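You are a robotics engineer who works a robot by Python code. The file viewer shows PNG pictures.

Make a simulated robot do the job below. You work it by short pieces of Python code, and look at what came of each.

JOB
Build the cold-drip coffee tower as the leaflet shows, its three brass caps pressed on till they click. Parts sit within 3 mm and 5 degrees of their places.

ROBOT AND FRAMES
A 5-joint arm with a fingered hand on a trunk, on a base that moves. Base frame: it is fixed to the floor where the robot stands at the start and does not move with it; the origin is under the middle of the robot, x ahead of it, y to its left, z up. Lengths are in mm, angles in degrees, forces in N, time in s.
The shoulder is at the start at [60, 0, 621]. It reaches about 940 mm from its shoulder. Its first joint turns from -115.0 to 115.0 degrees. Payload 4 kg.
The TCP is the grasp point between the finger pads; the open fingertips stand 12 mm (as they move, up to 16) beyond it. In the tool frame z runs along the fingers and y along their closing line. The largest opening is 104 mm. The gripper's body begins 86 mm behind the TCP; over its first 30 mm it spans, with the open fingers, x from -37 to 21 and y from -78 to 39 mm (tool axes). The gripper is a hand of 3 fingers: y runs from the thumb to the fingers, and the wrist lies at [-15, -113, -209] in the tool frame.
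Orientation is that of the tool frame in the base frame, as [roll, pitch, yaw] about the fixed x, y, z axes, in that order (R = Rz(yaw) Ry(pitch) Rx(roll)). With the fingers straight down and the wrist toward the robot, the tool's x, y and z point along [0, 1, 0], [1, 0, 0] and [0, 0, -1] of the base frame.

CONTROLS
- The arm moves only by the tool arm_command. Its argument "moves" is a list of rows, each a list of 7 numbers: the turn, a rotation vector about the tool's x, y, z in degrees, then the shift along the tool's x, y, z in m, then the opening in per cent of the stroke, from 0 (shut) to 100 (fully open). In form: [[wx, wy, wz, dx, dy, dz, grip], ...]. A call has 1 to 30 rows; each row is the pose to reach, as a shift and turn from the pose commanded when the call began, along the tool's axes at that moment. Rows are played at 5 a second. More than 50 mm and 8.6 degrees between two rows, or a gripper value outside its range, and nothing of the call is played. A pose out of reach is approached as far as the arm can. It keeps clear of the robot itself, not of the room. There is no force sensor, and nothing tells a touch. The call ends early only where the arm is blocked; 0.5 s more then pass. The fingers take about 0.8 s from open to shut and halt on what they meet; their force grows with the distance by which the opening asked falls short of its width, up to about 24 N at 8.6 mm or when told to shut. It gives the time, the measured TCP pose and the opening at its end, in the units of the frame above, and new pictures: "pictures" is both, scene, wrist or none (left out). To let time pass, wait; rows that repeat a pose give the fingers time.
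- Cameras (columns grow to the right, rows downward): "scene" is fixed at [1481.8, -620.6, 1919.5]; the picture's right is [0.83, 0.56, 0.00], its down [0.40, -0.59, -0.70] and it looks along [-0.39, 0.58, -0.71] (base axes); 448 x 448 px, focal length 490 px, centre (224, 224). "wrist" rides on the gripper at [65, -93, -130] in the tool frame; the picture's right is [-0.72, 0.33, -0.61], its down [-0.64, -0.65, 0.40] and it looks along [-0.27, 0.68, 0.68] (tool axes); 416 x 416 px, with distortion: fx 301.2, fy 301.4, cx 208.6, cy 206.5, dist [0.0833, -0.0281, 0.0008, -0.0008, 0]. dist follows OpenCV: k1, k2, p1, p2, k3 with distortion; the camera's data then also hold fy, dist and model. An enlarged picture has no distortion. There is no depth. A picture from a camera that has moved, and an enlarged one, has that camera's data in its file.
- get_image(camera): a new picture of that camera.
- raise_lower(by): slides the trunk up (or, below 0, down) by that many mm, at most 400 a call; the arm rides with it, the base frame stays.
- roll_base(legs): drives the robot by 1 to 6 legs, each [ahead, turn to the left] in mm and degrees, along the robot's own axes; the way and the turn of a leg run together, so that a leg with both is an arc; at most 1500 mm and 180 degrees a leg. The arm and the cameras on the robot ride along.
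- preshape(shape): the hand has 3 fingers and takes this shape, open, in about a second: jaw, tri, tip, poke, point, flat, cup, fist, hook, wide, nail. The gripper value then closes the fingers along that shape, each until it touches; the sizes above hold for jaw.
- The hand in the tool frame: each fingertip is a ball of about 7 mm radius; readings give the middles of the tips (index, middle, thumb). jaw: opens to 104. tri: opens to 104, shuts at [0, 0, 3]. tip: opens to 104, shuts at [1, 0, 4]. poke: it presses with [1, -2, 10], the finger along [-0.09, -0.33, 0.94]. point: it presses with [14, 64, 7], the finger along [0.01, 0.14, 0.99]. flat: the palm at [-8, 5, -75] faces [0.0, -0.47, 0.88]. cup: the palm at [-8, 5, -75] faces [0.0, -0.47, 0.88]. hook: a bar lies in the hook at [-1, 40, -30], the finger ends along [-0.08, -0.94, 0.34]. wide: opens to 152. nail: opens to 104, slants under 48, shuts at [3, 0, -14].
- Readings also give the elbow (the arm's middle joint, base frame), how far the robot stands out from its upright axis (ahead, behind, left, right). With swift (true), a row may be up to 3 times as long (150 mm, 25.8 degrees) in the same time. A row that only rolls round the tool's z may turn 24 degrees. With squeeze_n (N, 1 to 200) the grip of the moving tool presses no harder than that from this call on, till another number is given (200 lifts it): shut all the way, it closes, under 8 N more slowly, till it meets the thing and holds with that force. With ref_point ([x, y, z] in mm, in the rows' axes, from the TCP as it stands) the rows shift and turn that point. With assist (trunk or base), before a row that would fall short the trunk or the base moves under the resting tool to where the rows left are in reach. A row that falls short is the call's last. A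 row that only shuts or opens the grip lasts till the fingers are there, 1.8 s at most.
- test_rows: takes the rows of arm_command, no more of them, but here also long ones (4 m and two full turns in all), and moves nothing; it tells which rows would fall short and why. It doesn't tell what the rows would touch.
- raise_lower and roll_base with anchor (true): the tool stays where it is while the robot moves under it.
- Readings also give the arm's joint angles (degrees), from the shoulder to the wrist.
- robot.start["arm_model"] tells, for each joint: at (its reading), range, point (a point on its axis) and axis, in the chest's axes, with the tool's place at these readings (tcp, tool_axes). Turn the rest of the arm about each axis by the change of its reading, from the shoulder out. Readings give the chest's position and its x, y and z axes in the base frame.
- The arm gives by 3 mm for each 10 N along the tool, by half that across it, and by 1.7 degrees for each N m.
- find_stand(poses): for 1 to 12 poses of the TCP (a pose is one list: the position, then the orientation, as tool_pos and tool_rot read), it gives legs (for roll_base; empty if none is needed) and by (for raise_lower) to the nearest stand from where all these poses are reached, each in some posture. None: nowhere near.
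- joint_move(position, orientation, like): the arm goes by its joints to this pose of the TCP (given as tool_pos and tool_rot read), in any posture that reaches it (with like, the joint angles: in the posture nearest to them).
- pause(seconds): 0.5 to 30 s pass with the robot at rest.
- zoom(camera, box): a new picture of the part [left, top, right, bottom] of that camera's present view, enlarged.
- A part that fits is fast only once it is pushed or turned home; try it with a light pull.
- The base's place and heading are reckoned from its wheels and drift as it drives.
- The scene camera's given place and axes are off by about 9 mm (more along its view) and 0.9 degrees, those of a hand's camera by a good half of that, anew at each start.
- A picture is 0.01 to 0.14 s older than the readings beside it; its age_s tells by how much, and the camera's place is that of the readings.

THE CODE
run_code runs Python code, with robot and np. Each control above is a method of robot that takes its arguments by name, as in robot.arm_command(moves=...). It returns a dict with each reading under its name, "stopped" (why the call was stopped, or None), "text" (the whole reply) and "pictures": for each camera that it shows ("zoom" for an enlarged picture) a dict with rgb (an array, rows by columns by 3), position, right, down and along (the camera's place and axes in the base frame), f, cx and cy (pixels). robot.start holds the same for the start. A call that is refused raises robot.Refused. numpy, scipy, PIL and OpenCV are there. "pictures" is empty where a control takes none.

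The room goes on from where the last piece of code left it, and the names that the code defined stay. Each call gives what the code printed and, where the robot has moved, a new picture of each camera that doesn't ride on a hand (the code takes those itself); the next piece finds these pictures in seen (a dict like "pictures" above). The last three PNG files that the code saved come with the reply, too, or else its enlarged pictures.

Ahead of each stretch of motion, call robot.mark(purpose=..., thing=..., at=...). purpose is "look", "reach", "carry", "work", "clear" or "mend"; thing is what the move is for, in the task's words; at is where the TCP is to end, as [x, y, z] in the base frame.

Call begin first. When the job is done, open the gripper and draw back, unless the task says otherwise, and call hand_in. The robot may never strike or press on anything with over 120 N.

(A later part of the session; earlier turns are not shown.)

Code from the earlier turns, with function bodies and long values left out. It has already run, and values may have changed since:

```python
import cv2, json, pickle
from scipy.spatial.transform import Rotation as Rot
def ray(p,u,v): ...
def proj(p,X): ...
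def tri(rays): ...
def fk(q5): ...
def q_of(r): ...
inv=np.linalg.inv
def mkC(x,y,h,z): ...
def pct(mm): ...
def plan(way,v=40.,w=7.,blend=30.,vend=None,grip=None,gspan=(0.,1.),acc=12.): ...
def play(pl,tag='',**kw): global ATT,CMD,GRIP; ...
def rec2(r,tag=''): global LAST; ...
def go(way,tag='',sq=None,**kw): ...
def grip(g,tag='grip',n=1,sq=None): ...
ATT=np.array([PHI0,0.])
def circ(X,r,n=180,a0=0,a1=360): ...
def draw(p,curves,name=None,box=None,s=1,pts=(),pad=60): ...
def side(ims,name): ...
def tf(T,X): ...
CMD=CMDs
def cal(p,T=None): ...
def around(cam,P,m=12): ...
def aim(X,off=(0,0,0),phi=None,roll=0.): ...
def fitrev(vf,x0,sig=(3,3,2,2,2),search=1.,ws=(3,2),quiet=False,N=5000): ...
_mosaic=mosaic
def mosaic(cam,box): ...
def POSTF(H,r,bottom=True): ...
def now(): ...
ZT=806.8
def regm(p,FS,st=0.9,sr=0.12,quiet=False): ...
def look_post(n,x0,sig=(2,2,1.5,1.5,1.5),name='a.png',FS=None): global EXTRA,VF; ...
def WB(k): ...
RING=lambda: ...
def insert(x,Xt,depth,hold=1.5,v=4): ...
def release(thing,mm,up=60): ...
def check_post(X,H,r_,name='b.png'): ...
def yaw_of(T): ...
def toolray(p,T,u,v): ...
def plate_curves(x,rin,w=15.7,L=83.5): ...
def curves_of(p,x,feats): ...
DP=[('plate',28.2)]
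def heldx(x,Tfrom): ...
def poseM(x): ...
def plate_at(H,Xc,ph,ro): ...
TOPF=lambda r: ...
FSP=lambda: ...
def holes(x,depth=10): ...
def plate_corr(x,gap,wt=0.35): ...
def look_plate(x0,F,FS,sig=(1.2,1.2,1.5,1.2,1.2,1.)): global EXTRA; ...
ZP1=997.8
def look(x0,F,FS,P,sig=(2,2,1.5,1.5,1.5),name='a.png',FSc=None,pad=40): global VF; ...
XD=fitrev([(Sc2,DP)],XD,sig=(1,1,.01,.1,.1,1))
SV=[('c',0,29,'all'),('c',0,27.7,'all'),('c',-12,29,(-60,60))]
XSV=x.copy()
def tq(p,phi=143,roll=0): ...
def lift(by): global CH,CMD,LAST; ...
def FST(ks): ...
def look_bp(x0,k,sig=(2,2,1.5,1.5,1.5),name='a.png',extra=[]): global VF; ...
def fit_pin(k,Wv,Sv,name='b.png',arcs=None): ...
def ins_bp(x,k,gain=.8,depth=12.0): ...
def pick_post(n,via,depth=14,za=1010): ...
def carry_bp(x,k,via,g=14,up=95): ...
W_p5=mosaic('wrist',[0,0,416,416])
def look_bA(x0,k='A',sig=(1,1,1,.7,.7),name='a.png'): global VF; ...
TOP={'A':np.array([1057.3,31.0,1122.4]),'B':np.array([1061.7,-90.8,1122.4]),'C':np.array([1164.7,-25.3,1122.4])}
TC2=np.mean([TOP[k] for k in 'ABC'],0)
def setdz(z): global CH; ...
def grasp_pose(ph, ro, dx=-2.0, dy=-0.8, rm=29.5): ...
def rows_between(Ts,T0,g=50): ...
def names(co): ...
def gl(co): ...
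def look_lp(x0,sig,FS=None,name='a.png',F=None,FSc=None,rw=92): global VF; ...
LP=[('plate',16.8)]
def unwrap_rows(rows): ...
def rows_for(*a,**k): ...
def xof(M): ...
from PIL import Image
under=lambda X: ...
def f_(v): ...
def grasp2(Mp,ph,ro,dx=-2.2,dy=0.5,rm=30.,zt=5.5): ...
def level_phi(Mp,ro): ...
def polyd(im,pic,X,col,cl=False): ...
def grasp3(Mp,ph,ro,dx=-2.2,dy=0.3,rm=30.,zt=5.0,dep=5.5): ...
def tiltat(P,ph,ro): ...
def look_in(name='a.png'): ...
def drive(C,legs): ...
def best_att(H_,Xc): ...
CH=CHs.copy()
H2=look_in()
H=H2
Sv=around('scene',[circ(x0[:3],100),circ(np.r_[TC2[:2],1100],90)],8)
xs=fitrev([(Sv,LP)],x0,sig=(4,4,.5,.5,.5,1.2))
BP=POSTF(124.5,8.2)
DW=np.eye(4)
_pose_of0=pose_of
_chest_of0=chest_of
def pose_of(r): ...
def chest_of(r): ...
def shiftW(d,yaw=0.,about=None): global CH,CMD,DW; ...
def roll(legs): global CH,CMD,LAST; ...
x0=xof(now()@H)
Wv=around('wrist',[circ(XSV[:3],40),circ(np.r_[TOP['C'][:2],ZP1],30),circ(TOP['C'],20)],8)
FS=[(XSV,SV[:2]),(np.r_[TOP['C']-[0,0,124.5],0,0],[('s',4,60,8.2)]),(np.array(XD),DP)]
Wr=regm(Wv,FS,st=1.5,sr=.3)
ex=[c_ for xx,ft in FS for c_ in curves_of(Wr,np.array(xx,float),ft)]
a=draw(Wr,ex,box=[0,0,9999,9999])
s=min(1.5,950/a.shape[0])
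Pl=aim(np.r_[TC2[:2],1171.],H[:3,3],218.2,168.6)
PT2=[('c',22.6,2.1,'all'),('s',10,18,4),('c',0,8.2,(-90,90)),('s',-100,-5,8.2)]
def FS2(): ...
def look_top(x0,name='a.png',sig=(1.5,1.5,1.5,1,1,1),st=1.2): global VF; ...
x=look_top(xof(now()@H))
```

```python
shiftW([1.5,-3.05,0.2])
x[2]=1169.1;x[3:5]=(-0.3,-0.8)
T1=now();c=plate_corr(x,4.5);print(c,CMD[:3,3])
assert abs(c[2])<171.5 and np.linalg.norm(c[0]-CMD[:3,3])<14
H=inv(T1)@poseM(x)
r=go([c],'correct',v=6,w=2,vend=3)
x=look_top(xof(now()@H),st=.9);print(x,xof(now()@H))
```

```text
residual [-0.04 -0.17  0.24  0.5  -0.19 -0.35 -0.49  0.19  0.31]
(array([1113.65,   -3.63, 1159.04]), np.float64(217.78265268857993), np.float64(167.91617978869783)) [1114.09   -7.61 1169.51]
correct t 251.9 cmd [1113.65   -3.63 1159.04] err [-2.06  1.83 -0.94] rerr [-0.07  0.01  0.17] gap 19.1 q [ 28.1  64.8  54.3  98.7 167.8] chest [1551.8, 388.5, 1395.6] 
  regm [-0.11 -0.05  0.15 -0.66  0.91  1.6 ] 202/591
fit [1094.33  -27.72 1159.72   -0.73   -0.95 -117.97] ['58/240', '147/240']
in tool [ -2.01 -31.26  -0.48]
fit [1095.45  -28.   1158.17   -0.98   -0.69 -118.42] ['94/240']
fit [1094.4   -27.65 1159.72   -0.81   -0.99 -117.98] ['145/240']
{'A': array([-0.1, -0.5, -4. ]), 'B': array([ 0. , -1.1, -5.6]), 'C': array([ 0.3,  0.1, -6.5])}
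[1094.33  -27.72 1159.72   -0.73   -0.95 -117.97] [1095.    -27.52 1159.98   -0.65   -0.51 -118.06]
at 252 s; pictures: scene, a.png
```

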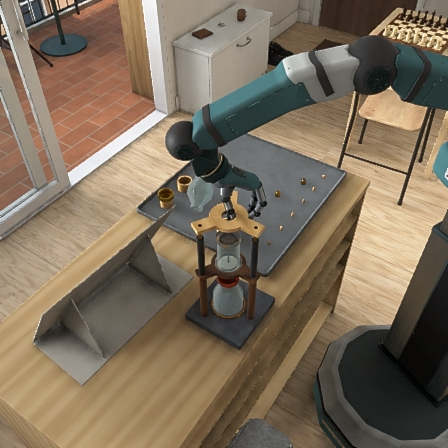

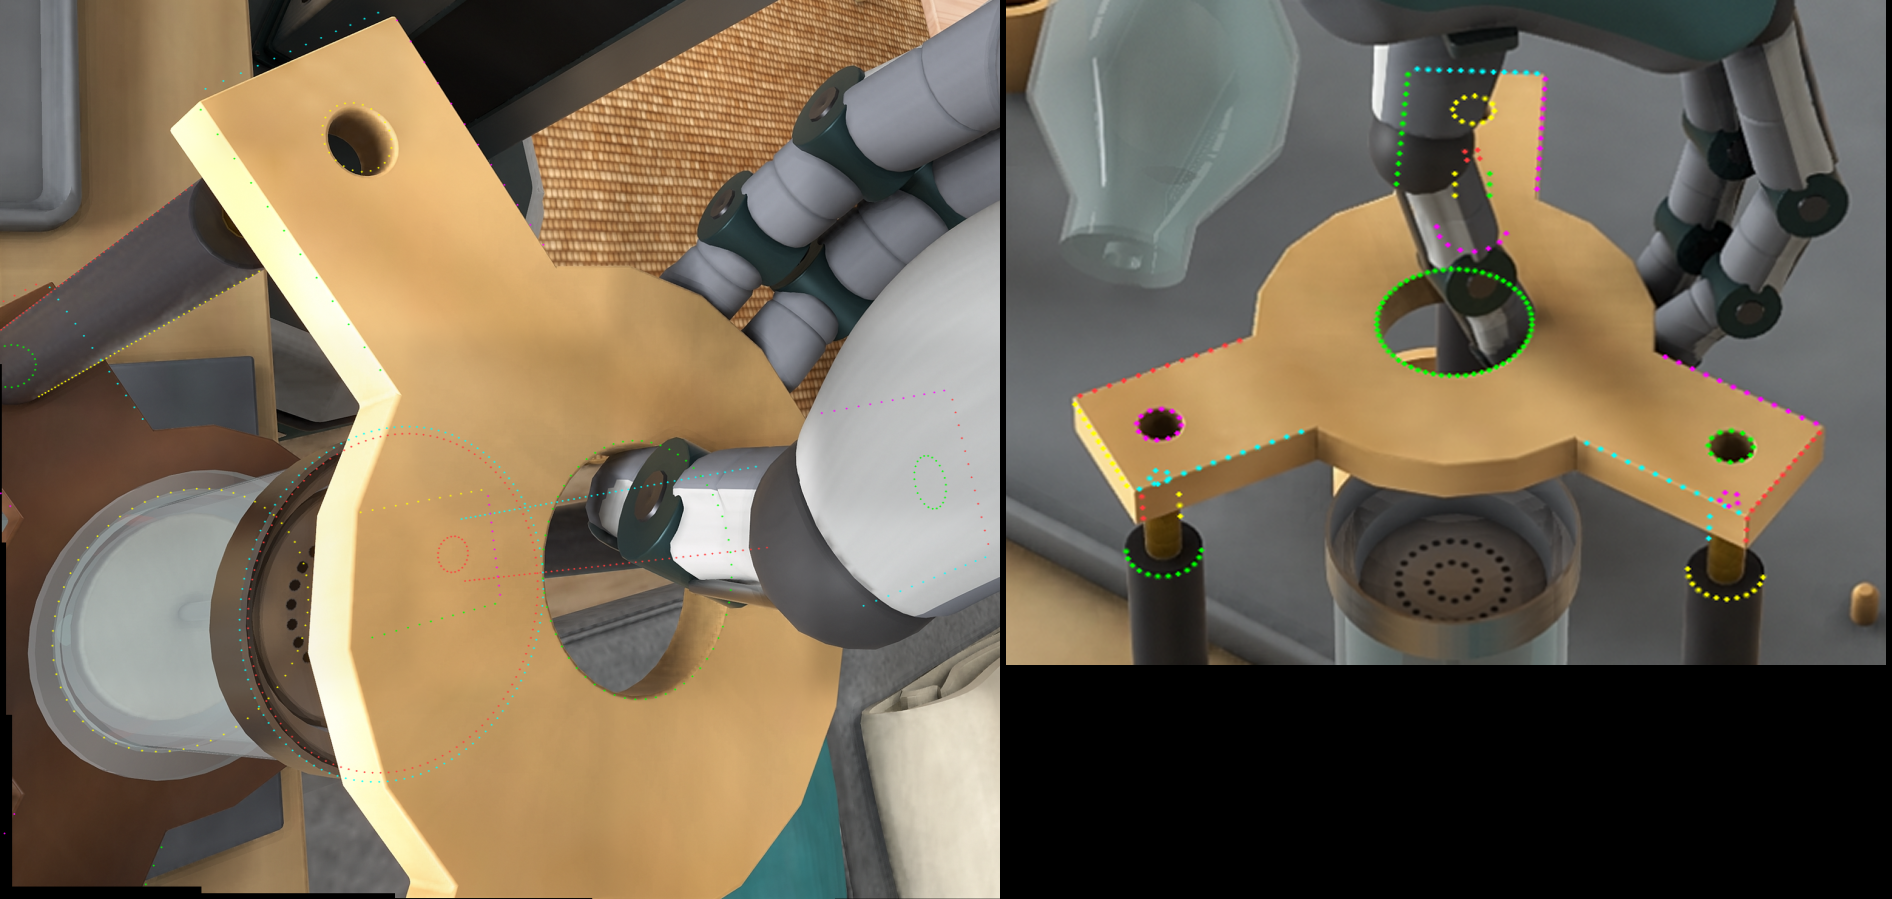

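```python
H=inv(now())@poseM(x)
P0=CMD[:3,3].copy()
r=go([(P0+[-0.1,-0.4,-2],*ATT),(P0+[-0.1,-0.4,-15],*ATT)],'insert',v=3.5,blend=.5,vend=3,acc=3)
print(LAST['fingertips'])
x=look_top(xof(now()@H),st=.9,sig=(1.5,1.5,2,1.5,1.5,1));print(x,xof(now()@H))
```

```text
insert t 253.3 cmd [1113.55   -4.03 1144.04] err [-0.04  0.15 -0.24] rerr [ 0.01 -0.05  0.05] gap 19.1 q [ 28.1  66.5  53.7  97.6 167.9] chest [1551.9, 388.4, 1395.6] 
[[6.4, 14.4, 4.4], [-11.0, 15.4, 2.9], [0.0, -19.1, 3.4]]
  regm [-0.09 -0.06  0.13 -0.37 -0.08  0.6 ] 208/609
fit [1094.91  -28.45 1144.61   -0.63   -1.11 -118.19] ['61/240', '128/240']
in tool [ -1.98 -30.95  -0.81]
fit [1095.21  -28.35 1143.94   -1.03   -0.79 -118.53] ['98/240']
fit [1094.79  -28.44 1144.61   -0.56   -0.93 -118.03] ['135/240']
{'A': array([-0.9,  0.1, 11.2]), 'B': array([-0.3, -0.5,  9.8]), 'C': array([-0.4,  1. ,  8.5])}
[1094.91  -28.45 1144.61   -0.63   -1.11 -118.19] [1094.76  -28.73 1144.28   -0.68   -0.96 -118.01]
at 253 s; pictures: scene, a.png
```

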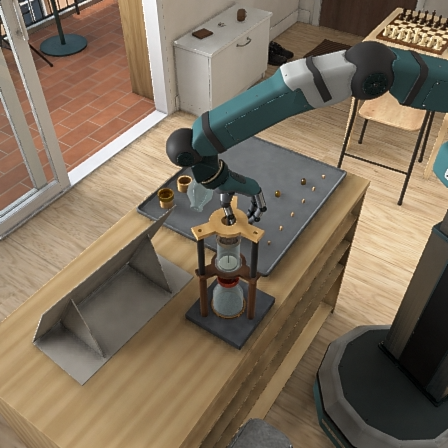

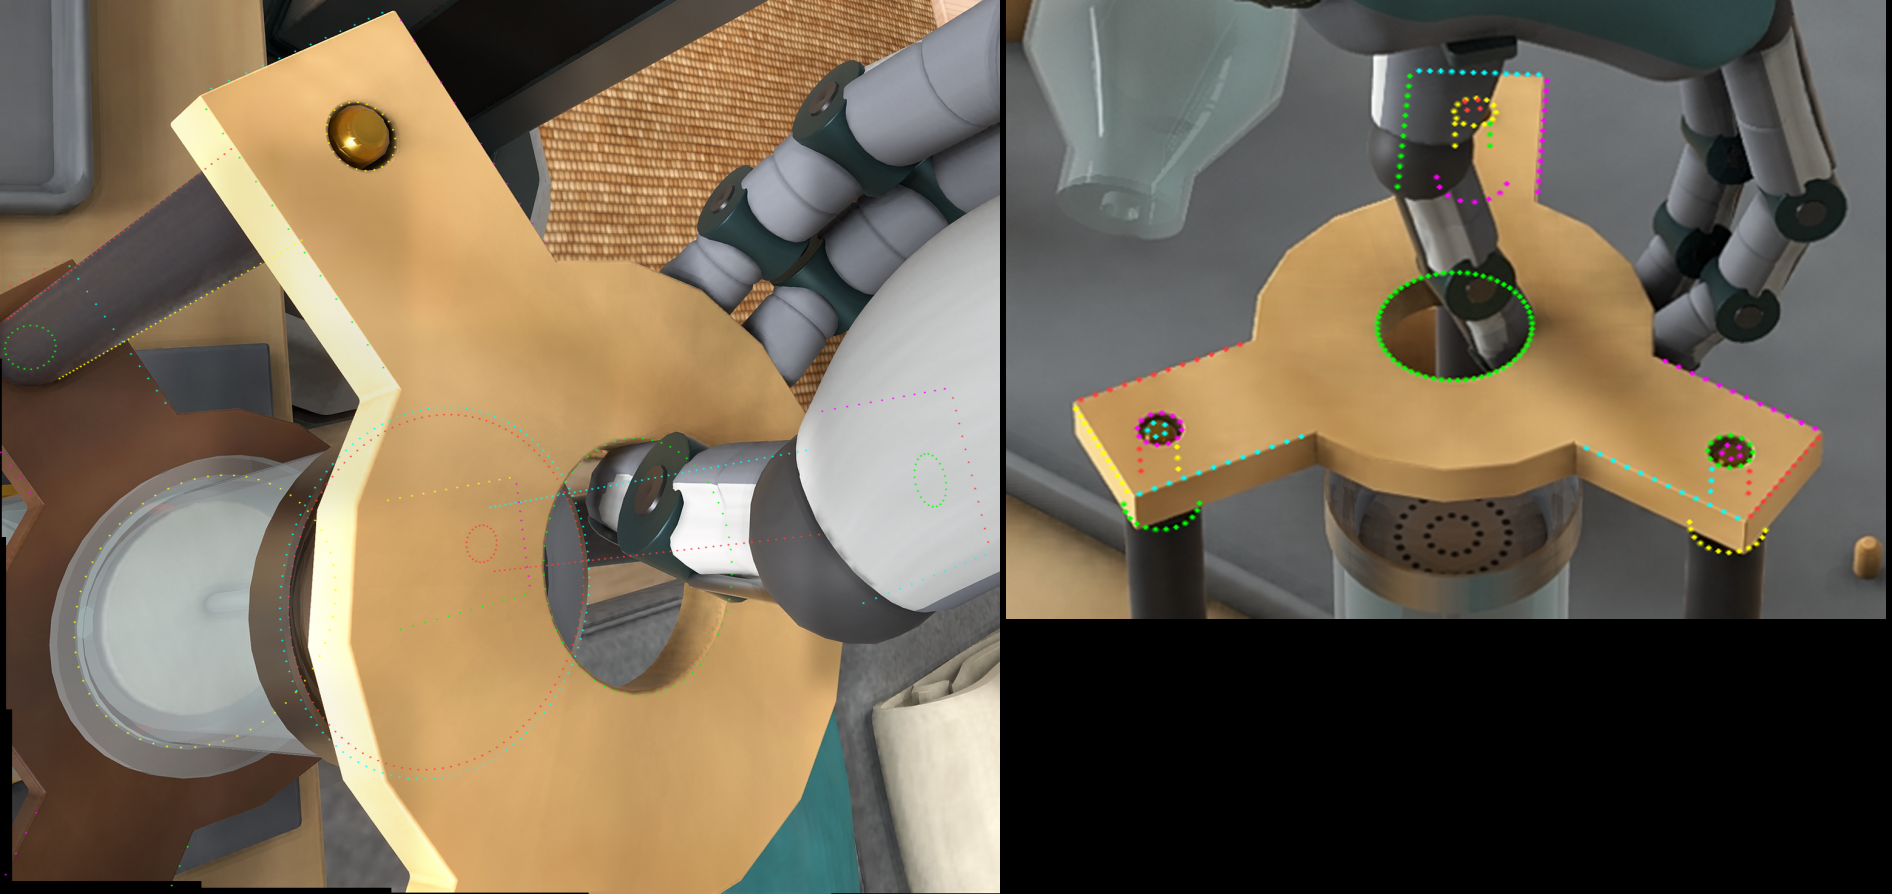

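```python
P0=CMD[:3,3].copy()
r=go([(P0+[-0.2,0.1,-11.4],*ATT)],'seat',v=3.5,vend=3,acc=3)
print(LAST['fingertips'])
assert abs(now()[2,3]-CMD[2,3])<3.5
release('light plate',36,up=50)
x=look_top(np.r_[TC2[:2],1132.6,0,0,-118],st=.9,sig=(1.5,1.5,1.5,1,1,1));print(x);XL=x.copy()
```

```text
seat t 254.5 cmd [1113.35   -3.93 1132.64] err [-2.26  2.33  0.16] rerr [ 0.01 -0.05  0.08] gap 19.1 q [ 28.2  67.6  53.4  96.8 167.8] chest [1551.9, 388.5, 1395.6] 
[[6.4, 14.4, 4.4], [-11.0, 15.4, 2.9], [0.0, -19.1, 3.4]]
open t 255.6 cmd [1113.35   -3.93 1132.64] err [-2.36  2.33  0.16] rerr [-0.07  0.01  0.16] gap 36.1 q [ 28.2  67.6  53.4  96.8 167.8] chest [1551.9, 388.5, 1395.6] 
tips [[5.2, 25.3, 3.4], [-10.7, 24.6, 3.5], [-0.2, -26.5, 2.1]]
  regm [-0.09 -0.11  0.03 -0.16  0.82  0.16] 135/614
fit [1094.33  -28.73 1132.83    0.18   -0.51 -118.05] ['75/240', '94/240']
in tool [ -3.23 -31.78   0.45]
fit [1094.48  -28.72 1132.35   -0.      0.28 -118.11] ['100/240']
fit [1094.37  -28.21 1132.83    0.07   -0.43 -117.84] ['120/240']
{'A': array([-0.1,  0.3, 21.7]), 'B': array([ 0.2, -0.3, 22.1]), 'C': array([ 0.3,  1. , 20.9])}
[1094.33  -28.73 1132.83    0.18   -0.51 -118.05]
at 256 s; pictures: scene, a.png
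```

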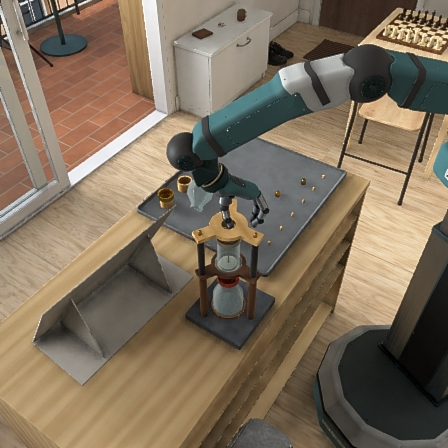

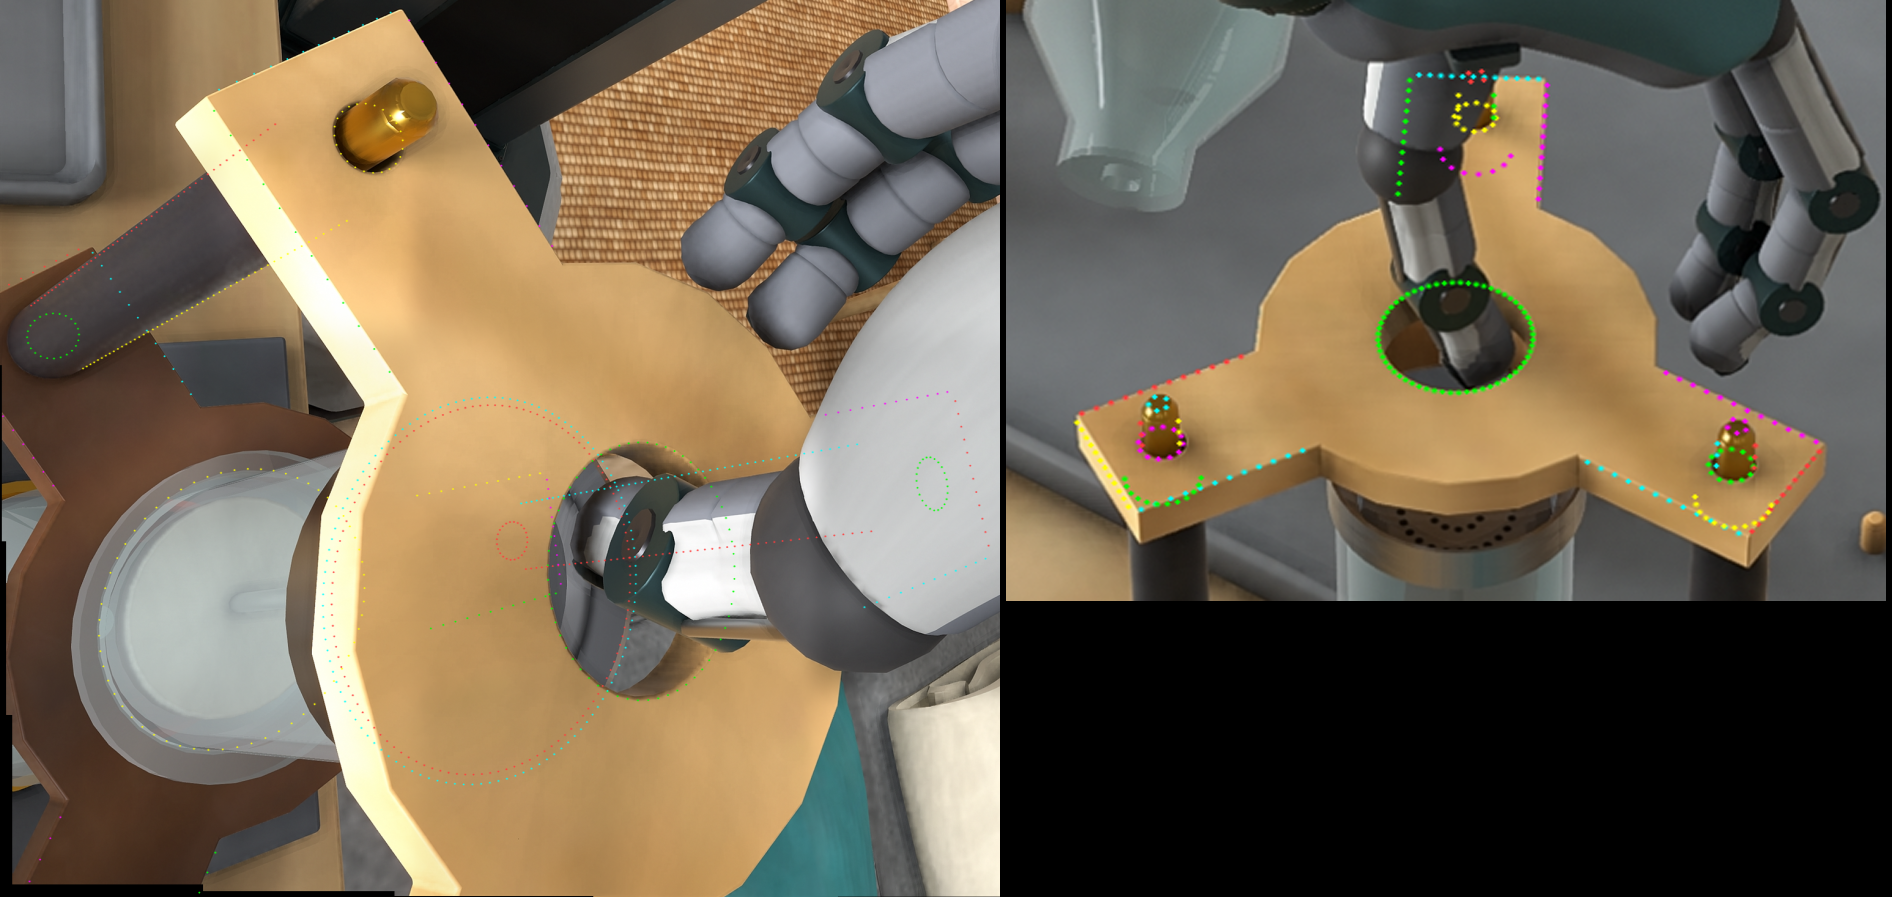

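```python
XL=np.array([1094.4,-28.6,1132.5,0,0,-118.]);ZP2=1132.5
Wq=cal(W_p5)
CAPS={'c2':np.array([965.5,435.5,ZT]),'c3':np.array([1003,539.5,ZT]),'c1':np.array([640,640,ZT])}
Sq=cal(mosaic('scene',[215,120,320,205]))
ims=[]
def cropat(p,X,m,s,cv):
    u=np.ravel(proj(p,np.array(X,float)));return draw(p,cv,box=[int(u[0]-m),int(u[1]-m),int(u[0]+m),int(u[1]+m)],s=s)
for hh in (19,20,21):
    CF=[('c',0,9,'near'),('s',1,11,9),('c',hh,4.5,'all')]
    xc=fitrev([(Wq,CF),(Sq,CF)],np.r_[CAPS['c3'],0,0],sig=(2,2,.01,.01,.01))
CF=[('c',0,9,'near'),('s',1,11,9),('c',20,4.5,'all')]
for n_ in ('c3','c2'):
    xc=fitrev([(Wq,CF),(Sq,CF)],np.r_[CAPS[n_],0,0],sig=(2,2,.01,.01,.01))
    ex=[circ(xc[:3]+[0,0,13],9,40)]
    ims+=[cropat(Wq,xc[:3]+[0,0,10],110,2,curves_of(Wq,xc,CF)+ex),cropat(Sq,xc[:3]+[0,0,10],36,6,curves_of(Sq,xc,CF)+ex)]
side(ims,'a.png')
print(tri([ray(Wq,848/.6,270/.6)]+[ray(Sq,*((np.array([232.5,130.5])-[215,120])*6))]))
Image.fromarray(Sq['rgb']).save('b.png')
```

```text
fit [1003.2   540.59  806.8    -0.      0.  ] ['41/68', '45/68']
fit [1003.67  540.21  806.8    -0.      0.  ] ['47/68', '37/68']
fit [1003.8   540.13  806.8     0.      0.  ] ['42/68', '30/68']
fit [1003.67  540.21  806.8    -0.      0.  ] ['47/68', '37/68']
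fit [964.92 435.27 806.8   -0.     0.  ] ['48/68', '19/68']
(array([643.65, 624.43, 827.79]), [4.830548983523817, 4.830548983523967])
at 256 s; pictures: a.png, b.png
```

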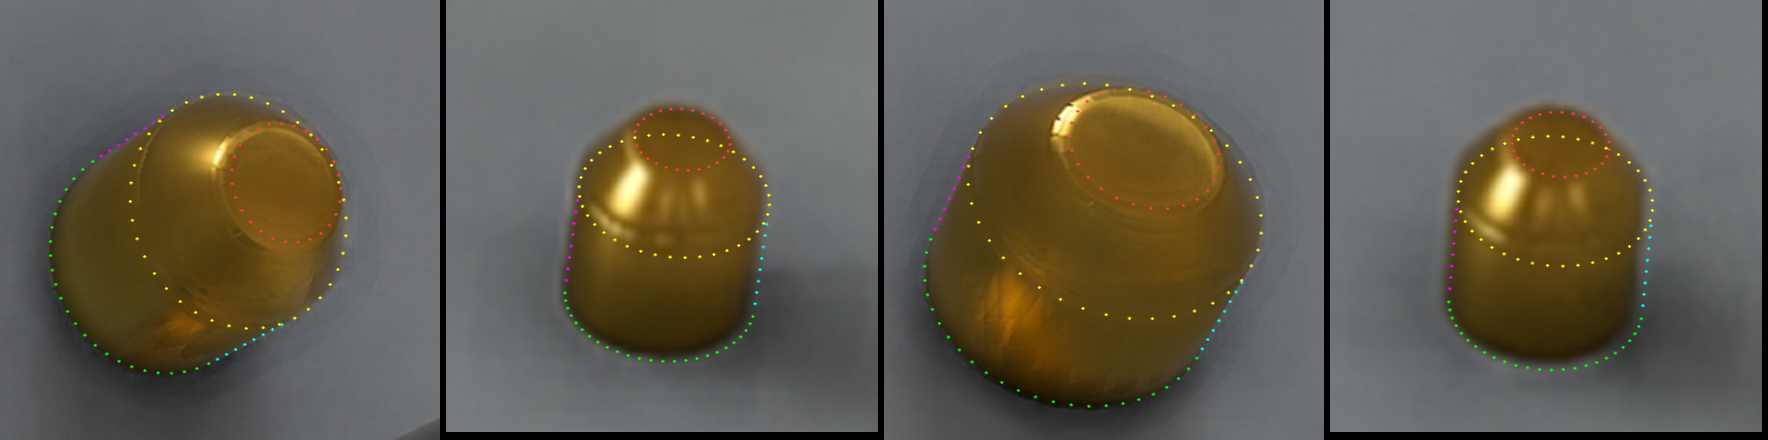

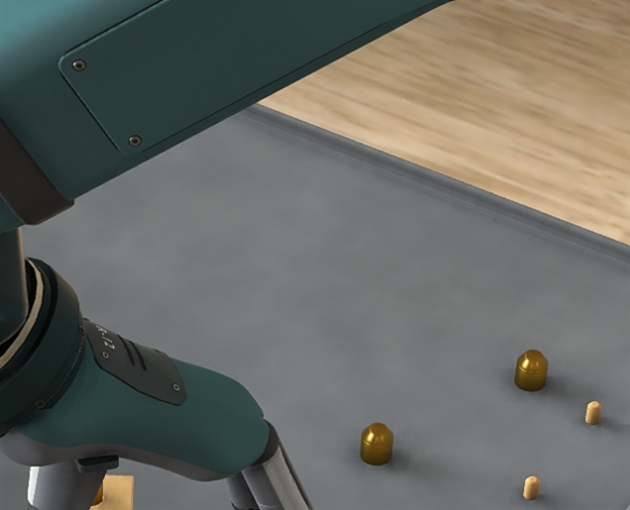

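```python
shiftW([0,0,-0.9])
CAPS={'c2':np.array([964.6,436.2,ZT]),'c3':np.array([1003.4,540.5,ZT]),'c1':np.array([641,632,ZT])}
CF=[('c',0,8.9,'near'),('s',1,12,8.95),('c',20,4.8,'all')]
OFFC=np.array([-2.2,-0.8,16.2])
G=aim(CAPS['c2'],OFFC,140.,0.);print(G)
P0=CMD[:3,3].copy()
way=[(P0+[0,0,65],*ATT),(np.array([1020,240,1120.]),178.,84.),(G+[0,0,120],141.,3.),(G+[0,0,26],140.,0.)]
pl=plan(way,v=42,w=8.,blend=[20,80,45],vend=5,grip=pct(38),gspan=(.3,.6));print(len(pl[0]))
print([np.round(T__[:3,3]).tolist() for T__ in pl[0]])
t_=robot.test_rows(moves=rows_for(pl[0][:30],pl[1][:30]))['text'];print(t_);assert t_.startswith('every')
robot.mark(purpose='reach',thing='brass cap',at=list(G))
r=play(pl,'to cap')
def look_cap(x0,sig=(3,3,.01,.01,.01),name='a.png',FS=None,F=None,ex_s=[]):
    global VF
    F=F or CF
    Sv=around('scene',[circ(x0[:3]-[0,0,12],32),circ(x0[:3]+[0,0,35],32)],6);Wr=around('wrist',[circ(x0[:3]-[0,0,10],26),circ(x0[:3]+[0,0,25],22)]+([circ(XL[:3],50)] if FS else []),8)
    if FS: Wr=regm(Wr,FS)
    xw=fitrev([(Wr,F)],x0,sig=sig);xs=fitrev([(Sv,F)],x0,sig=sig);print('wrist: in tool',tf(inv(now()),xw[:3]))
    ex=[c for xx,ft in (FS or []) for c in curves_of(Wr,np.array(xx,float),ft)]
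    a=draw(Wr,curves_of(Wr,xw,F)+ex,pad=120);s=min(1000/a.shape[1],900/a.shape[0],1.6)
    b=draw(Sv,curves_of(Sv,xs,F)+ex_s,box=[0,0,9999,9999],s=min(800/Sv['rgb'].shape[1],900/Sv['rgb'].shape[0]))
    side([cv2.resize(a,None,fx=s,fy=s,interpolation=cv2.INTER_AREA),b],name);VF=(Wr,Sv);return xw,xs
xw,xs=look_cap(np.r_[CAPS['c2'],0,0])
```

```text
[964.14 434.27 821.7 ]
35
[[1113.0, -4.0, 1145.0], [1113.0, -4.0, 1169.0], [1110.0, 5.0, 1192.0], [1104.0, 21.0, 1189.0], [1098.0, 37.0, 1184.0], [1092.0, 52.0, 1179.0], [1086.0, 68.0, 1174.0], [1080.0, 84.0, 1169.0], [1074.0, 100.0, 1164.0], [1068.0, 115.0, 1159.0], [1062.0, 131.0, 1154.0], [1056.0, 147.0, 1149.0], [1050.0, 162.0, 1144.0], [1044.0, 178.0, 1139.0], [1038.0, 193.0, 1134.0], [1032.0, 209.0, 1127.0], [1027.0, 224.0, 1119.0], [1022.0, 239.0, 1111.0], [1017.0, 253.0, 1102.0], [1013.0, 268.0, 1092.0], [1008.0, 282.0, 1081.0], [1004.0, 296.0, 1069.0], [1000.0, 310.0, 1056.0], [996.0, 323.0, 1043.0], [992.0, 337.0, 1031.0], [988.0, 351.0, 1018.0], [984.0, 365.0, 1005.0], [980.0, 379.0, 992.0], [976.0, 393.0, 979.0], [972.0, 407.0, 966.0], [968.0, 421.0, 948.0], [965.0, 433.0, 914.0], [964.0, 434.0, 881.0], [964.0, 434.0, 858.0], [964.0, 434.0, 848.0]]
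every row is in reach
fingertips at the last pose, as now bent (base frame): [[941.0, 418.0, 960.0], [947.0, 434.0, 957.0], [991.0, 405.0, 963.0]]
to cap t 262.0 cmd [971.86 407.42 965.95] err [-2.35  0.66 -1.95] rerr [-0.1  -0.14 -0.15] gap 38.2 q [ 77.6  65.   98.4 -17.1  14.4] chest [1551.7, 388.8, 1395.6] 
to cap t 263.4 cmd [964.14 434.27 847.7 ] err [-0.36  0.06 -2.  ] rerr [-0.11 -0.08 -0.05] gap 38.2 q [ 79.2  85.2  82.1 -27.1   0.3] chest [1551.8, 388.6, 1395.6] 
fit [966.37 437.89 806.8    0.     0.  ] ['47/69']
fit [964.1  435.47 806.8    0.     0.  ] ['62/69']
wrist: in tool [-5.44 -3.75 39.6 ]
at 263 s; pictures: scene, a.png
```

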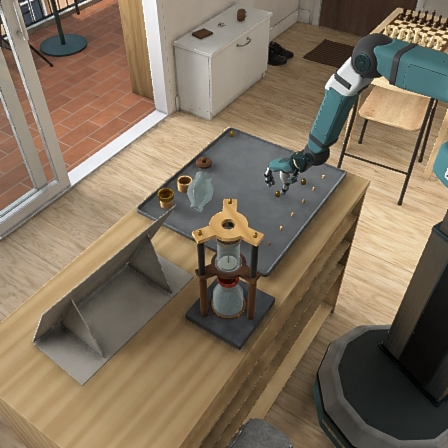

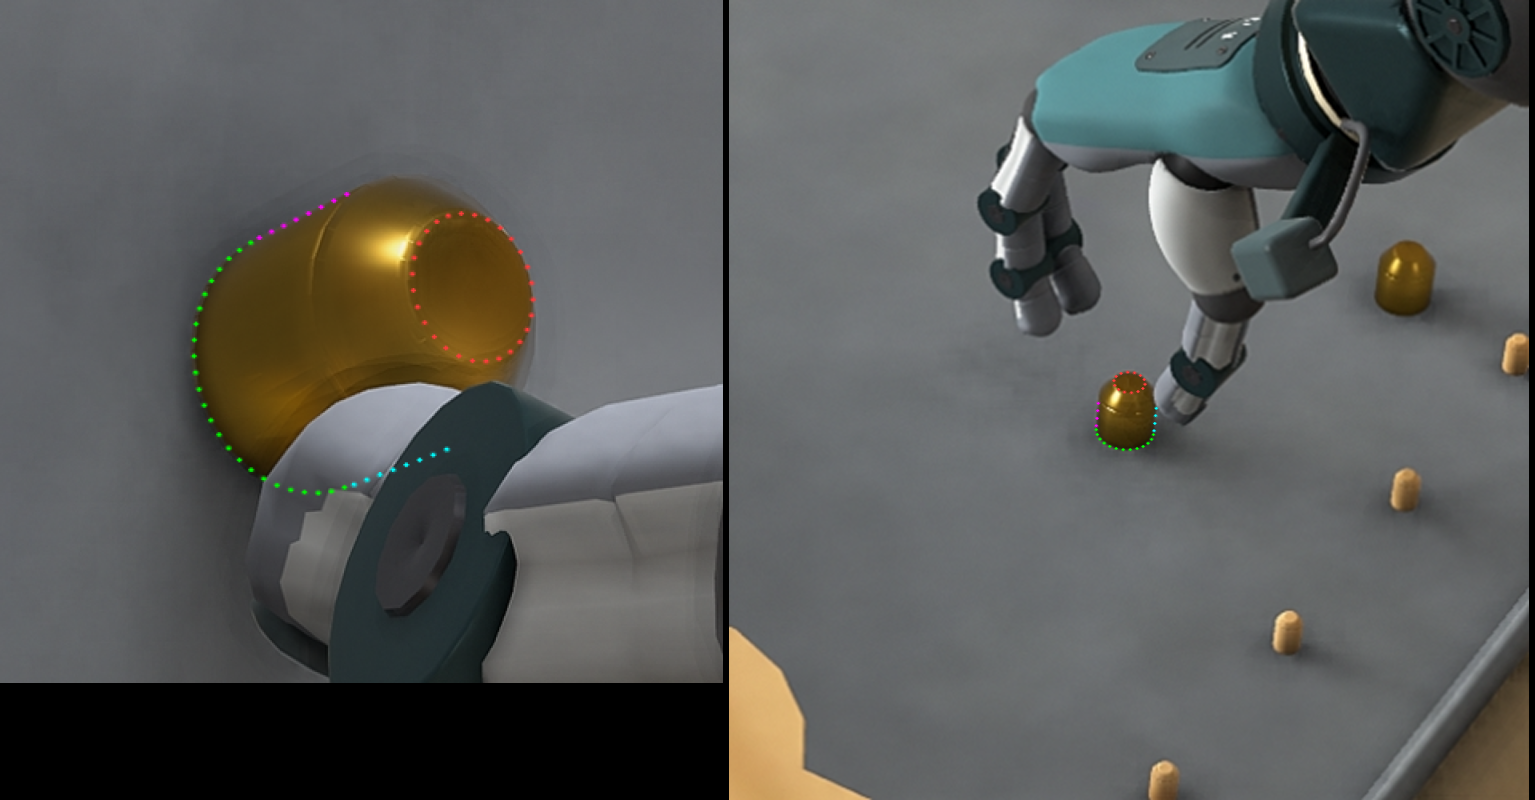

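```python
shiftW(xs[:3]-xw[:3]);xc=xs.copy()
d=xc[:3]-tf(now(),OFFC);print(d)
P0=CMD[:3,3].copy()
r=go([(P0+[d[0],d[1],d[2]*.3],*ATT),(P0+d,*ATT)],'down',v=9,blend=3,vend=3)
xw,xs=look_cap(xc,sig=(1.5,1.5,.01,.01,.01))
```

```text
[  2.42   2.66 -23.53]
down t 264.5 cmd [964.28 434.51 824.17] err [-3.   -0.2  -1.27] rerr [-0.01 -0.1   0.16] gap 38.2 q [ 79.4  89.1  78.3 -27.1   0.1] chest [1551.8, 388.7, 1395.6] 
fit [963.85 434.81 806.8    0.     0.  ] ['56/69']
fit [964.23 435.52 806.8    0.     0.  ] ['51/69']
wrist: in tool [-2.36 -1.59 16.42]
at 264 s; pictures: scene, a.png
```

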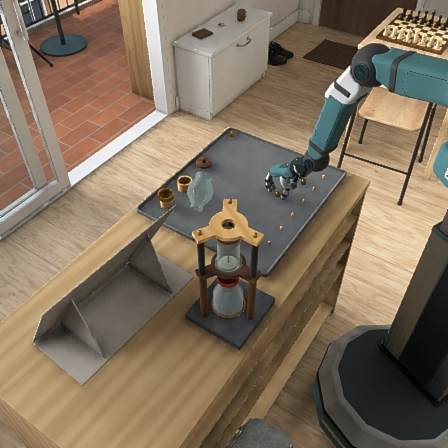

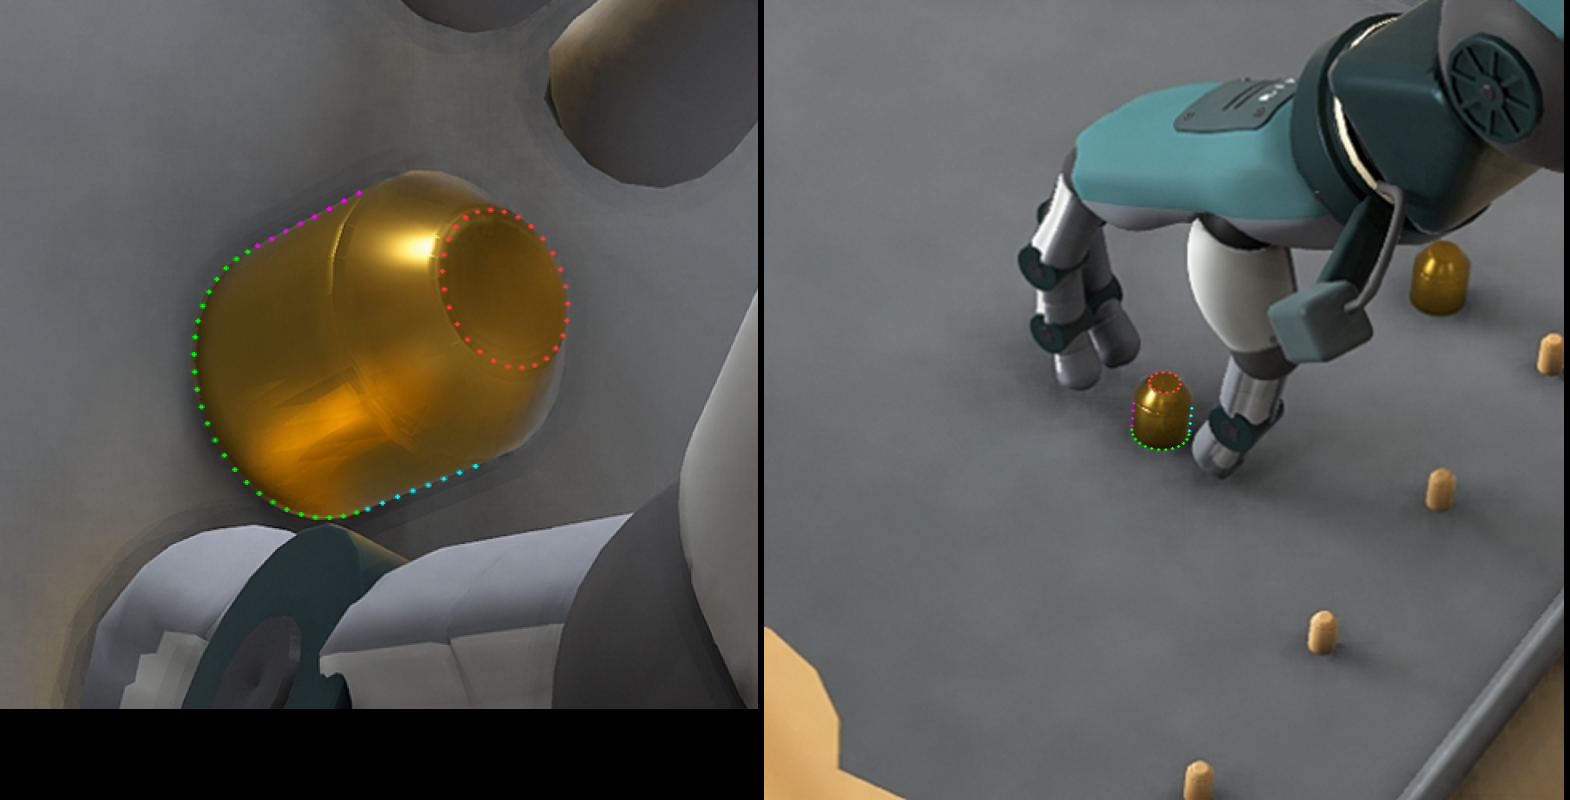

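```python
r=grip(0,sq=16)
CFH=[('c',20,4.8,'all'),('c',14,8.9,(-20,170)),('s',1,12,8.95),('c',0,8.9,'near')]
xw,xs=look_cap(xw,sig=(1.5,1.5,.01,2,2),F=CFH)
```

```text
grip t 266.2 cmd [964.28 434.51 824.17] err [-2.89 -0.4  -1.37] rerr [-0.01 -0.1   0.16] gap 11.4 q [ 79.4  89.1  78.3 -27.2   0.1] chest [1551.8, 388.7, 1395.5] 
tips [[5.7, 11.7, 3.9], [-11.2, 11.2, 3.6], [1.5, -12.2, 1.7]]
fit [959.95 436.16 806.8   -1.21   0.52] ['49/97']
fit [961.34 436.6  806.8   -0.68  -1.12] ['46/97']
wrist: in tool [-2.93  2.35 16.69]
at 266 s; pictures: scene, a.png
```

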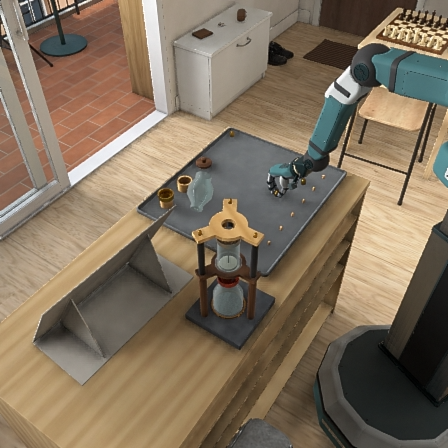

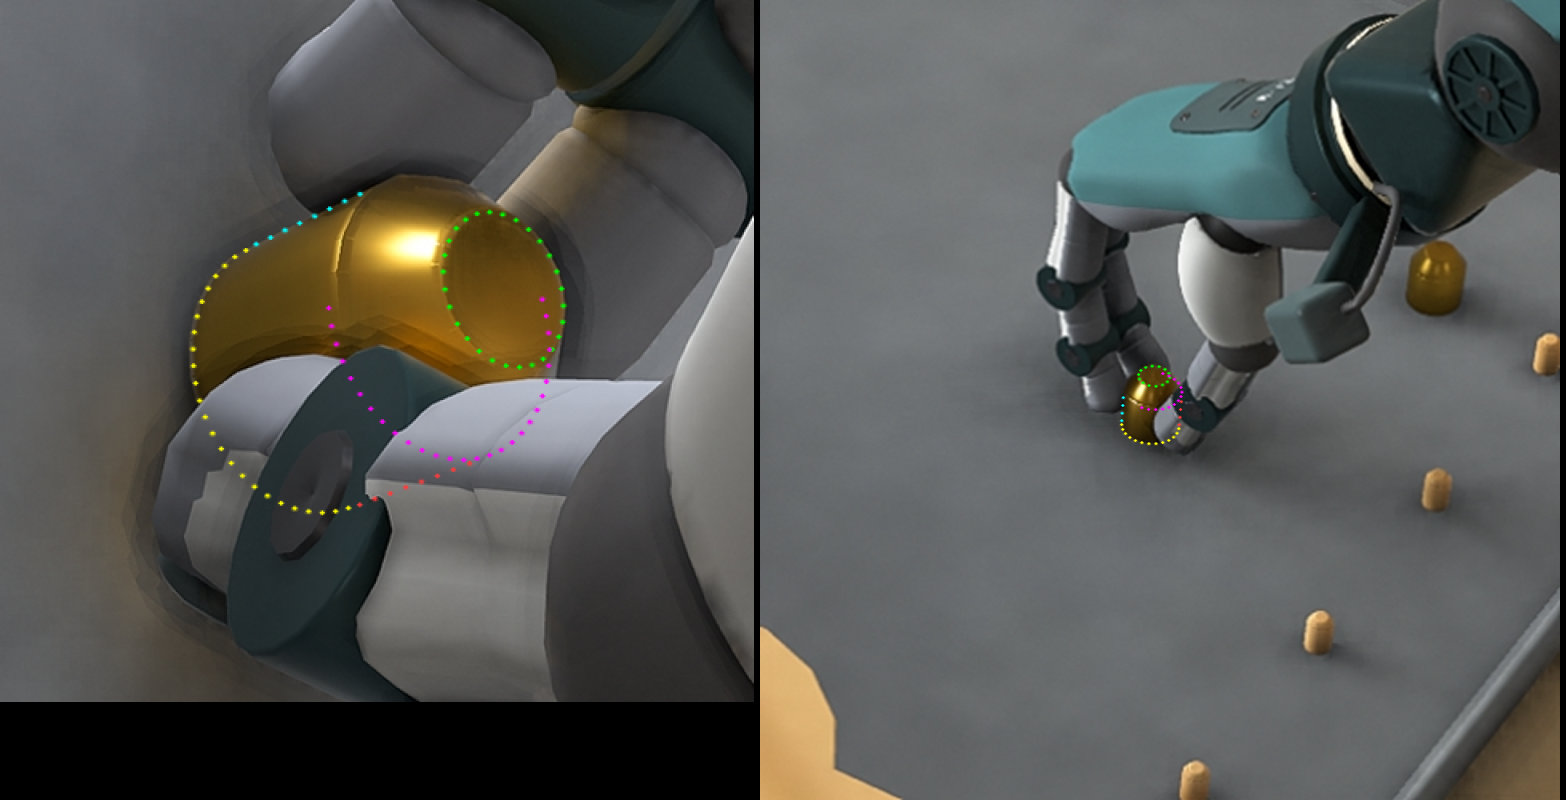

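```python
CFH=[('c',20,4.8,'all'),('s',1,12,8.95),('c',0,8.9,'near')]
Tg=now();robot.mark(purpose='carry',thing='brass cap',at=[1062,-91,1149])
P0=CMD[:3,3].copy()
r=go([(P0+[0,0,20],*ATT)],'lift',v=10,vend=6);print(LAST['fingertips'])
x0=heldx((xw+xs)/2,Tg)
xw,xs=look_cap(x0,sig=(1,1,1,2,2),F=CFH)
```

```text
lift t 267.1 cmd [964.28 434.51 844.17] err [-2.    0.3  -1.57] rerr [-0.01 -0.1   0.16] gap 10.5 q [ 79.5  85.6  82.1 -27.5   0.1] chest [1551.9, 388.7, 1395.6] 
[[5.7, 11.7, 3.9], [-11.1, 12.6, 3.0], [1.2, -11.8, 3.1]]
fit [960.9  437.19 827.71   0.15  -0.06] ['43/69']
fit [961.48 437.73 827.35  -0.28  -0.32] ['42/69']
wrist: in tool [-3.18  2.28 15.81]
at 267 s; pictures: scene, a.png
```

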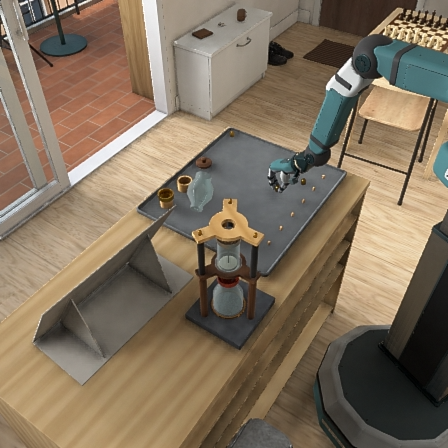

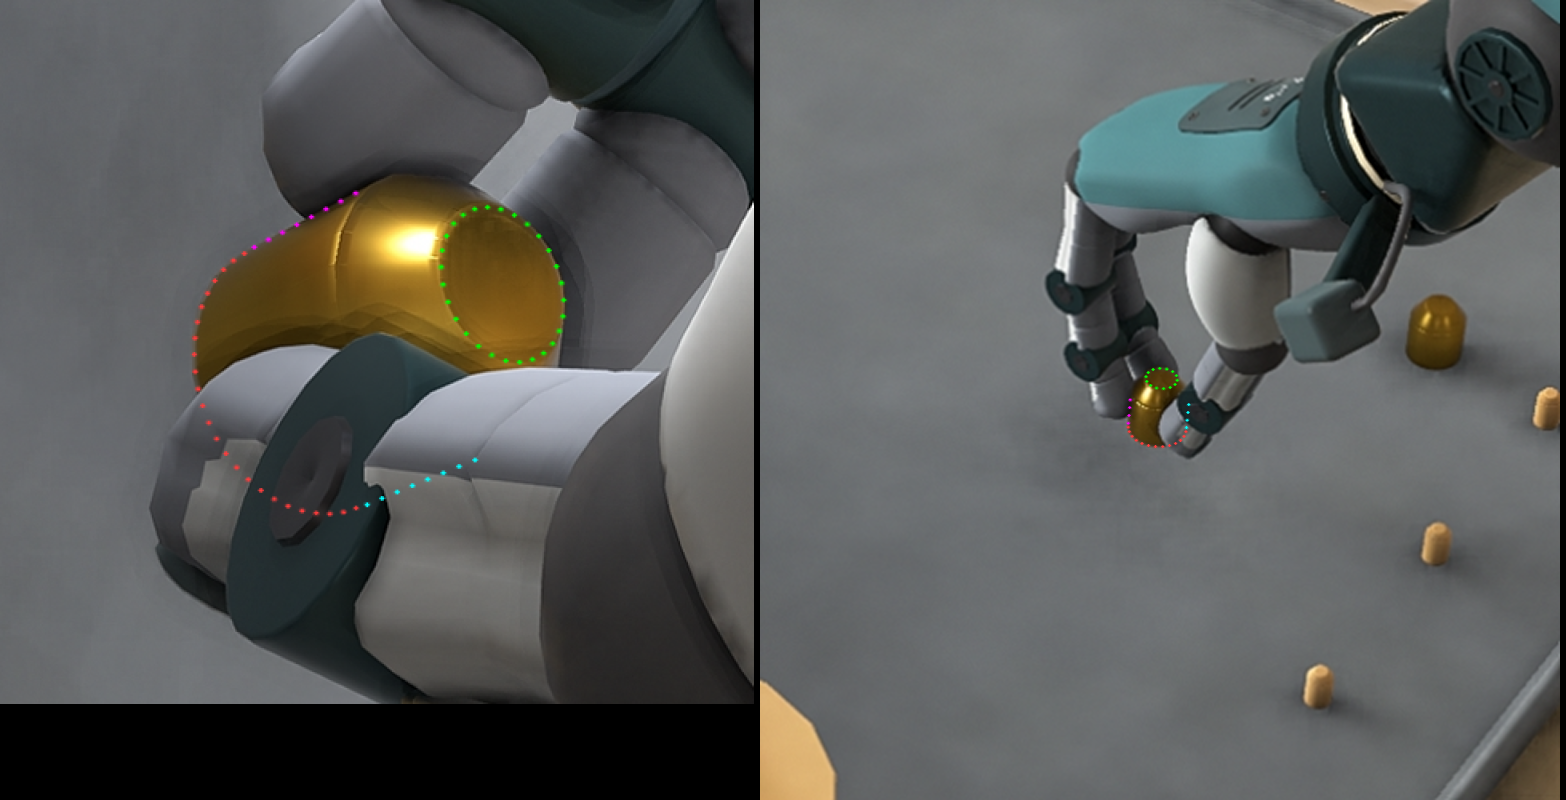

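```python
St=around('scene',[circ(XL[:3],95),circ(XL[:3]+[0,0,20],90)],6)
xl2=fitrev([(St,LP)],XL,sig=(1,1,.01,.01,.01,.6))
PTs=[('c',0,2.1,'all'),('s',-11,-4,4)]
TIP2={};ex=curves_of(St,xl2,LP)
for k in 'ABC':
    p_=fitrev([(St,PTs)],np.r_[TOP[k][:2],1145.0,0,0],sig=(1,1,.01,.01,.01));TIP2[k]=p_[:3];ex+=curves_of(St,p_,PTs)
    hs=[tf(poseM(xl2),[70*np.cos(a),70*np.sin(a),0]) for a in np.radians([0,120,240])];print(k,p_[:3],min(hs,key=lambda h:np.linalg.norm(h[:2]-p_[:2])))
draw(St,ex,'b.png',s=2.4,pad=20)
XL=xl2.copy()
Tg=now();offc=tf(inv(Tg),(xw[:3]+xs[:3])/2);print(offc)
shiftW([1.5,1.5,0])
Pc=aim(TIP2['B']+[0,0,14],offc,140.,0.);P0=CMD[:3,3].copy()
way=[(P0+[0,0,110],140.,0.),(np.array([1020,130,1215.]),140.,0.),(Pc+[0,0,40],140.,0.),(Pc,140.,0.)]
r=go(way,'carry cap',v=42,blend=[60,80,25],vend=4);print(LAST['fingertips'])
def FS3(k): return [(XL,LP),(np.r_[TIP2[k],0,0],[('s',-11,-4,4)])]
x0=np.r_[tf(now(),offc),0,0]
xw,xs=look_cap(x0,sig=(2,2,1,2,2),F=CFH,FS=FS3('B'),ex_s=[circ(TIP2['B'],2.1,24)])
x=fitrev([(VF[0],CFH),(VF[1],CFH)],(xw+xs)/2,sig=(1,1,1,1.5,1.5));print(TIP2['B']-x[:3],tf(inv(now()),x[:3]))
```

```text
fit [1094.05  -28.18 1132.5    -0.     -0.   -117.39] ['151/240']
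fit [1056.9    31.36 1145.      0.     -0.  ] ['26/40']
A [1056.9    31.36 1145.  ] [1056.33   30.79 1132.5 ]
fit [1061.51  -90.31 1145.      0.     -0.  ] ['24/40']
B [1061.51  -90.31 1145.  ] [1061.85  -90.33 1132.5 ]
fit [1164.81  -25.61 1145.      0.     -0.  ] ['23/40']
C [1164.81  -25.61 1145.  ] [1163.98  -24.99 1132.5 ]
[-3.51  2.05 15.98]
carry cap t 271.8 cmd [1065.1   -91.58 1173.81] err [0.29 0.66 0.19] rerr [ 0.06 -0.21 -0.05] gap 9.9 q [26.8 41.  99.7 -0.4  0. ] chest [1552.1, 388.5, 1395.6] 
[[6.7, 10.6, 2.5], [-11.1, 12.6, 3.0], [0.6, -10.7, 2.6]]
  regm [-0.03 -0.17 -0.11 -1.19  0.34 -2.89] 78/105
fit [1064.01  -90.04 1158.2    -0.45    0.36] ['38/69']
fit [1064.45  -88.79 1158.16   -0.03    0.63] ['35/69']
wrist: in tool [-2.3   0.55 15.97]
fit [1064.95  -89.9  1159.41   -0.24    0.84] ['39/69', '28/69']
[ -3.44  -0.41 -14.41] [-1.79 -0.2  14.72]
at 272 s; pictures: scene, b.png, a.png
```

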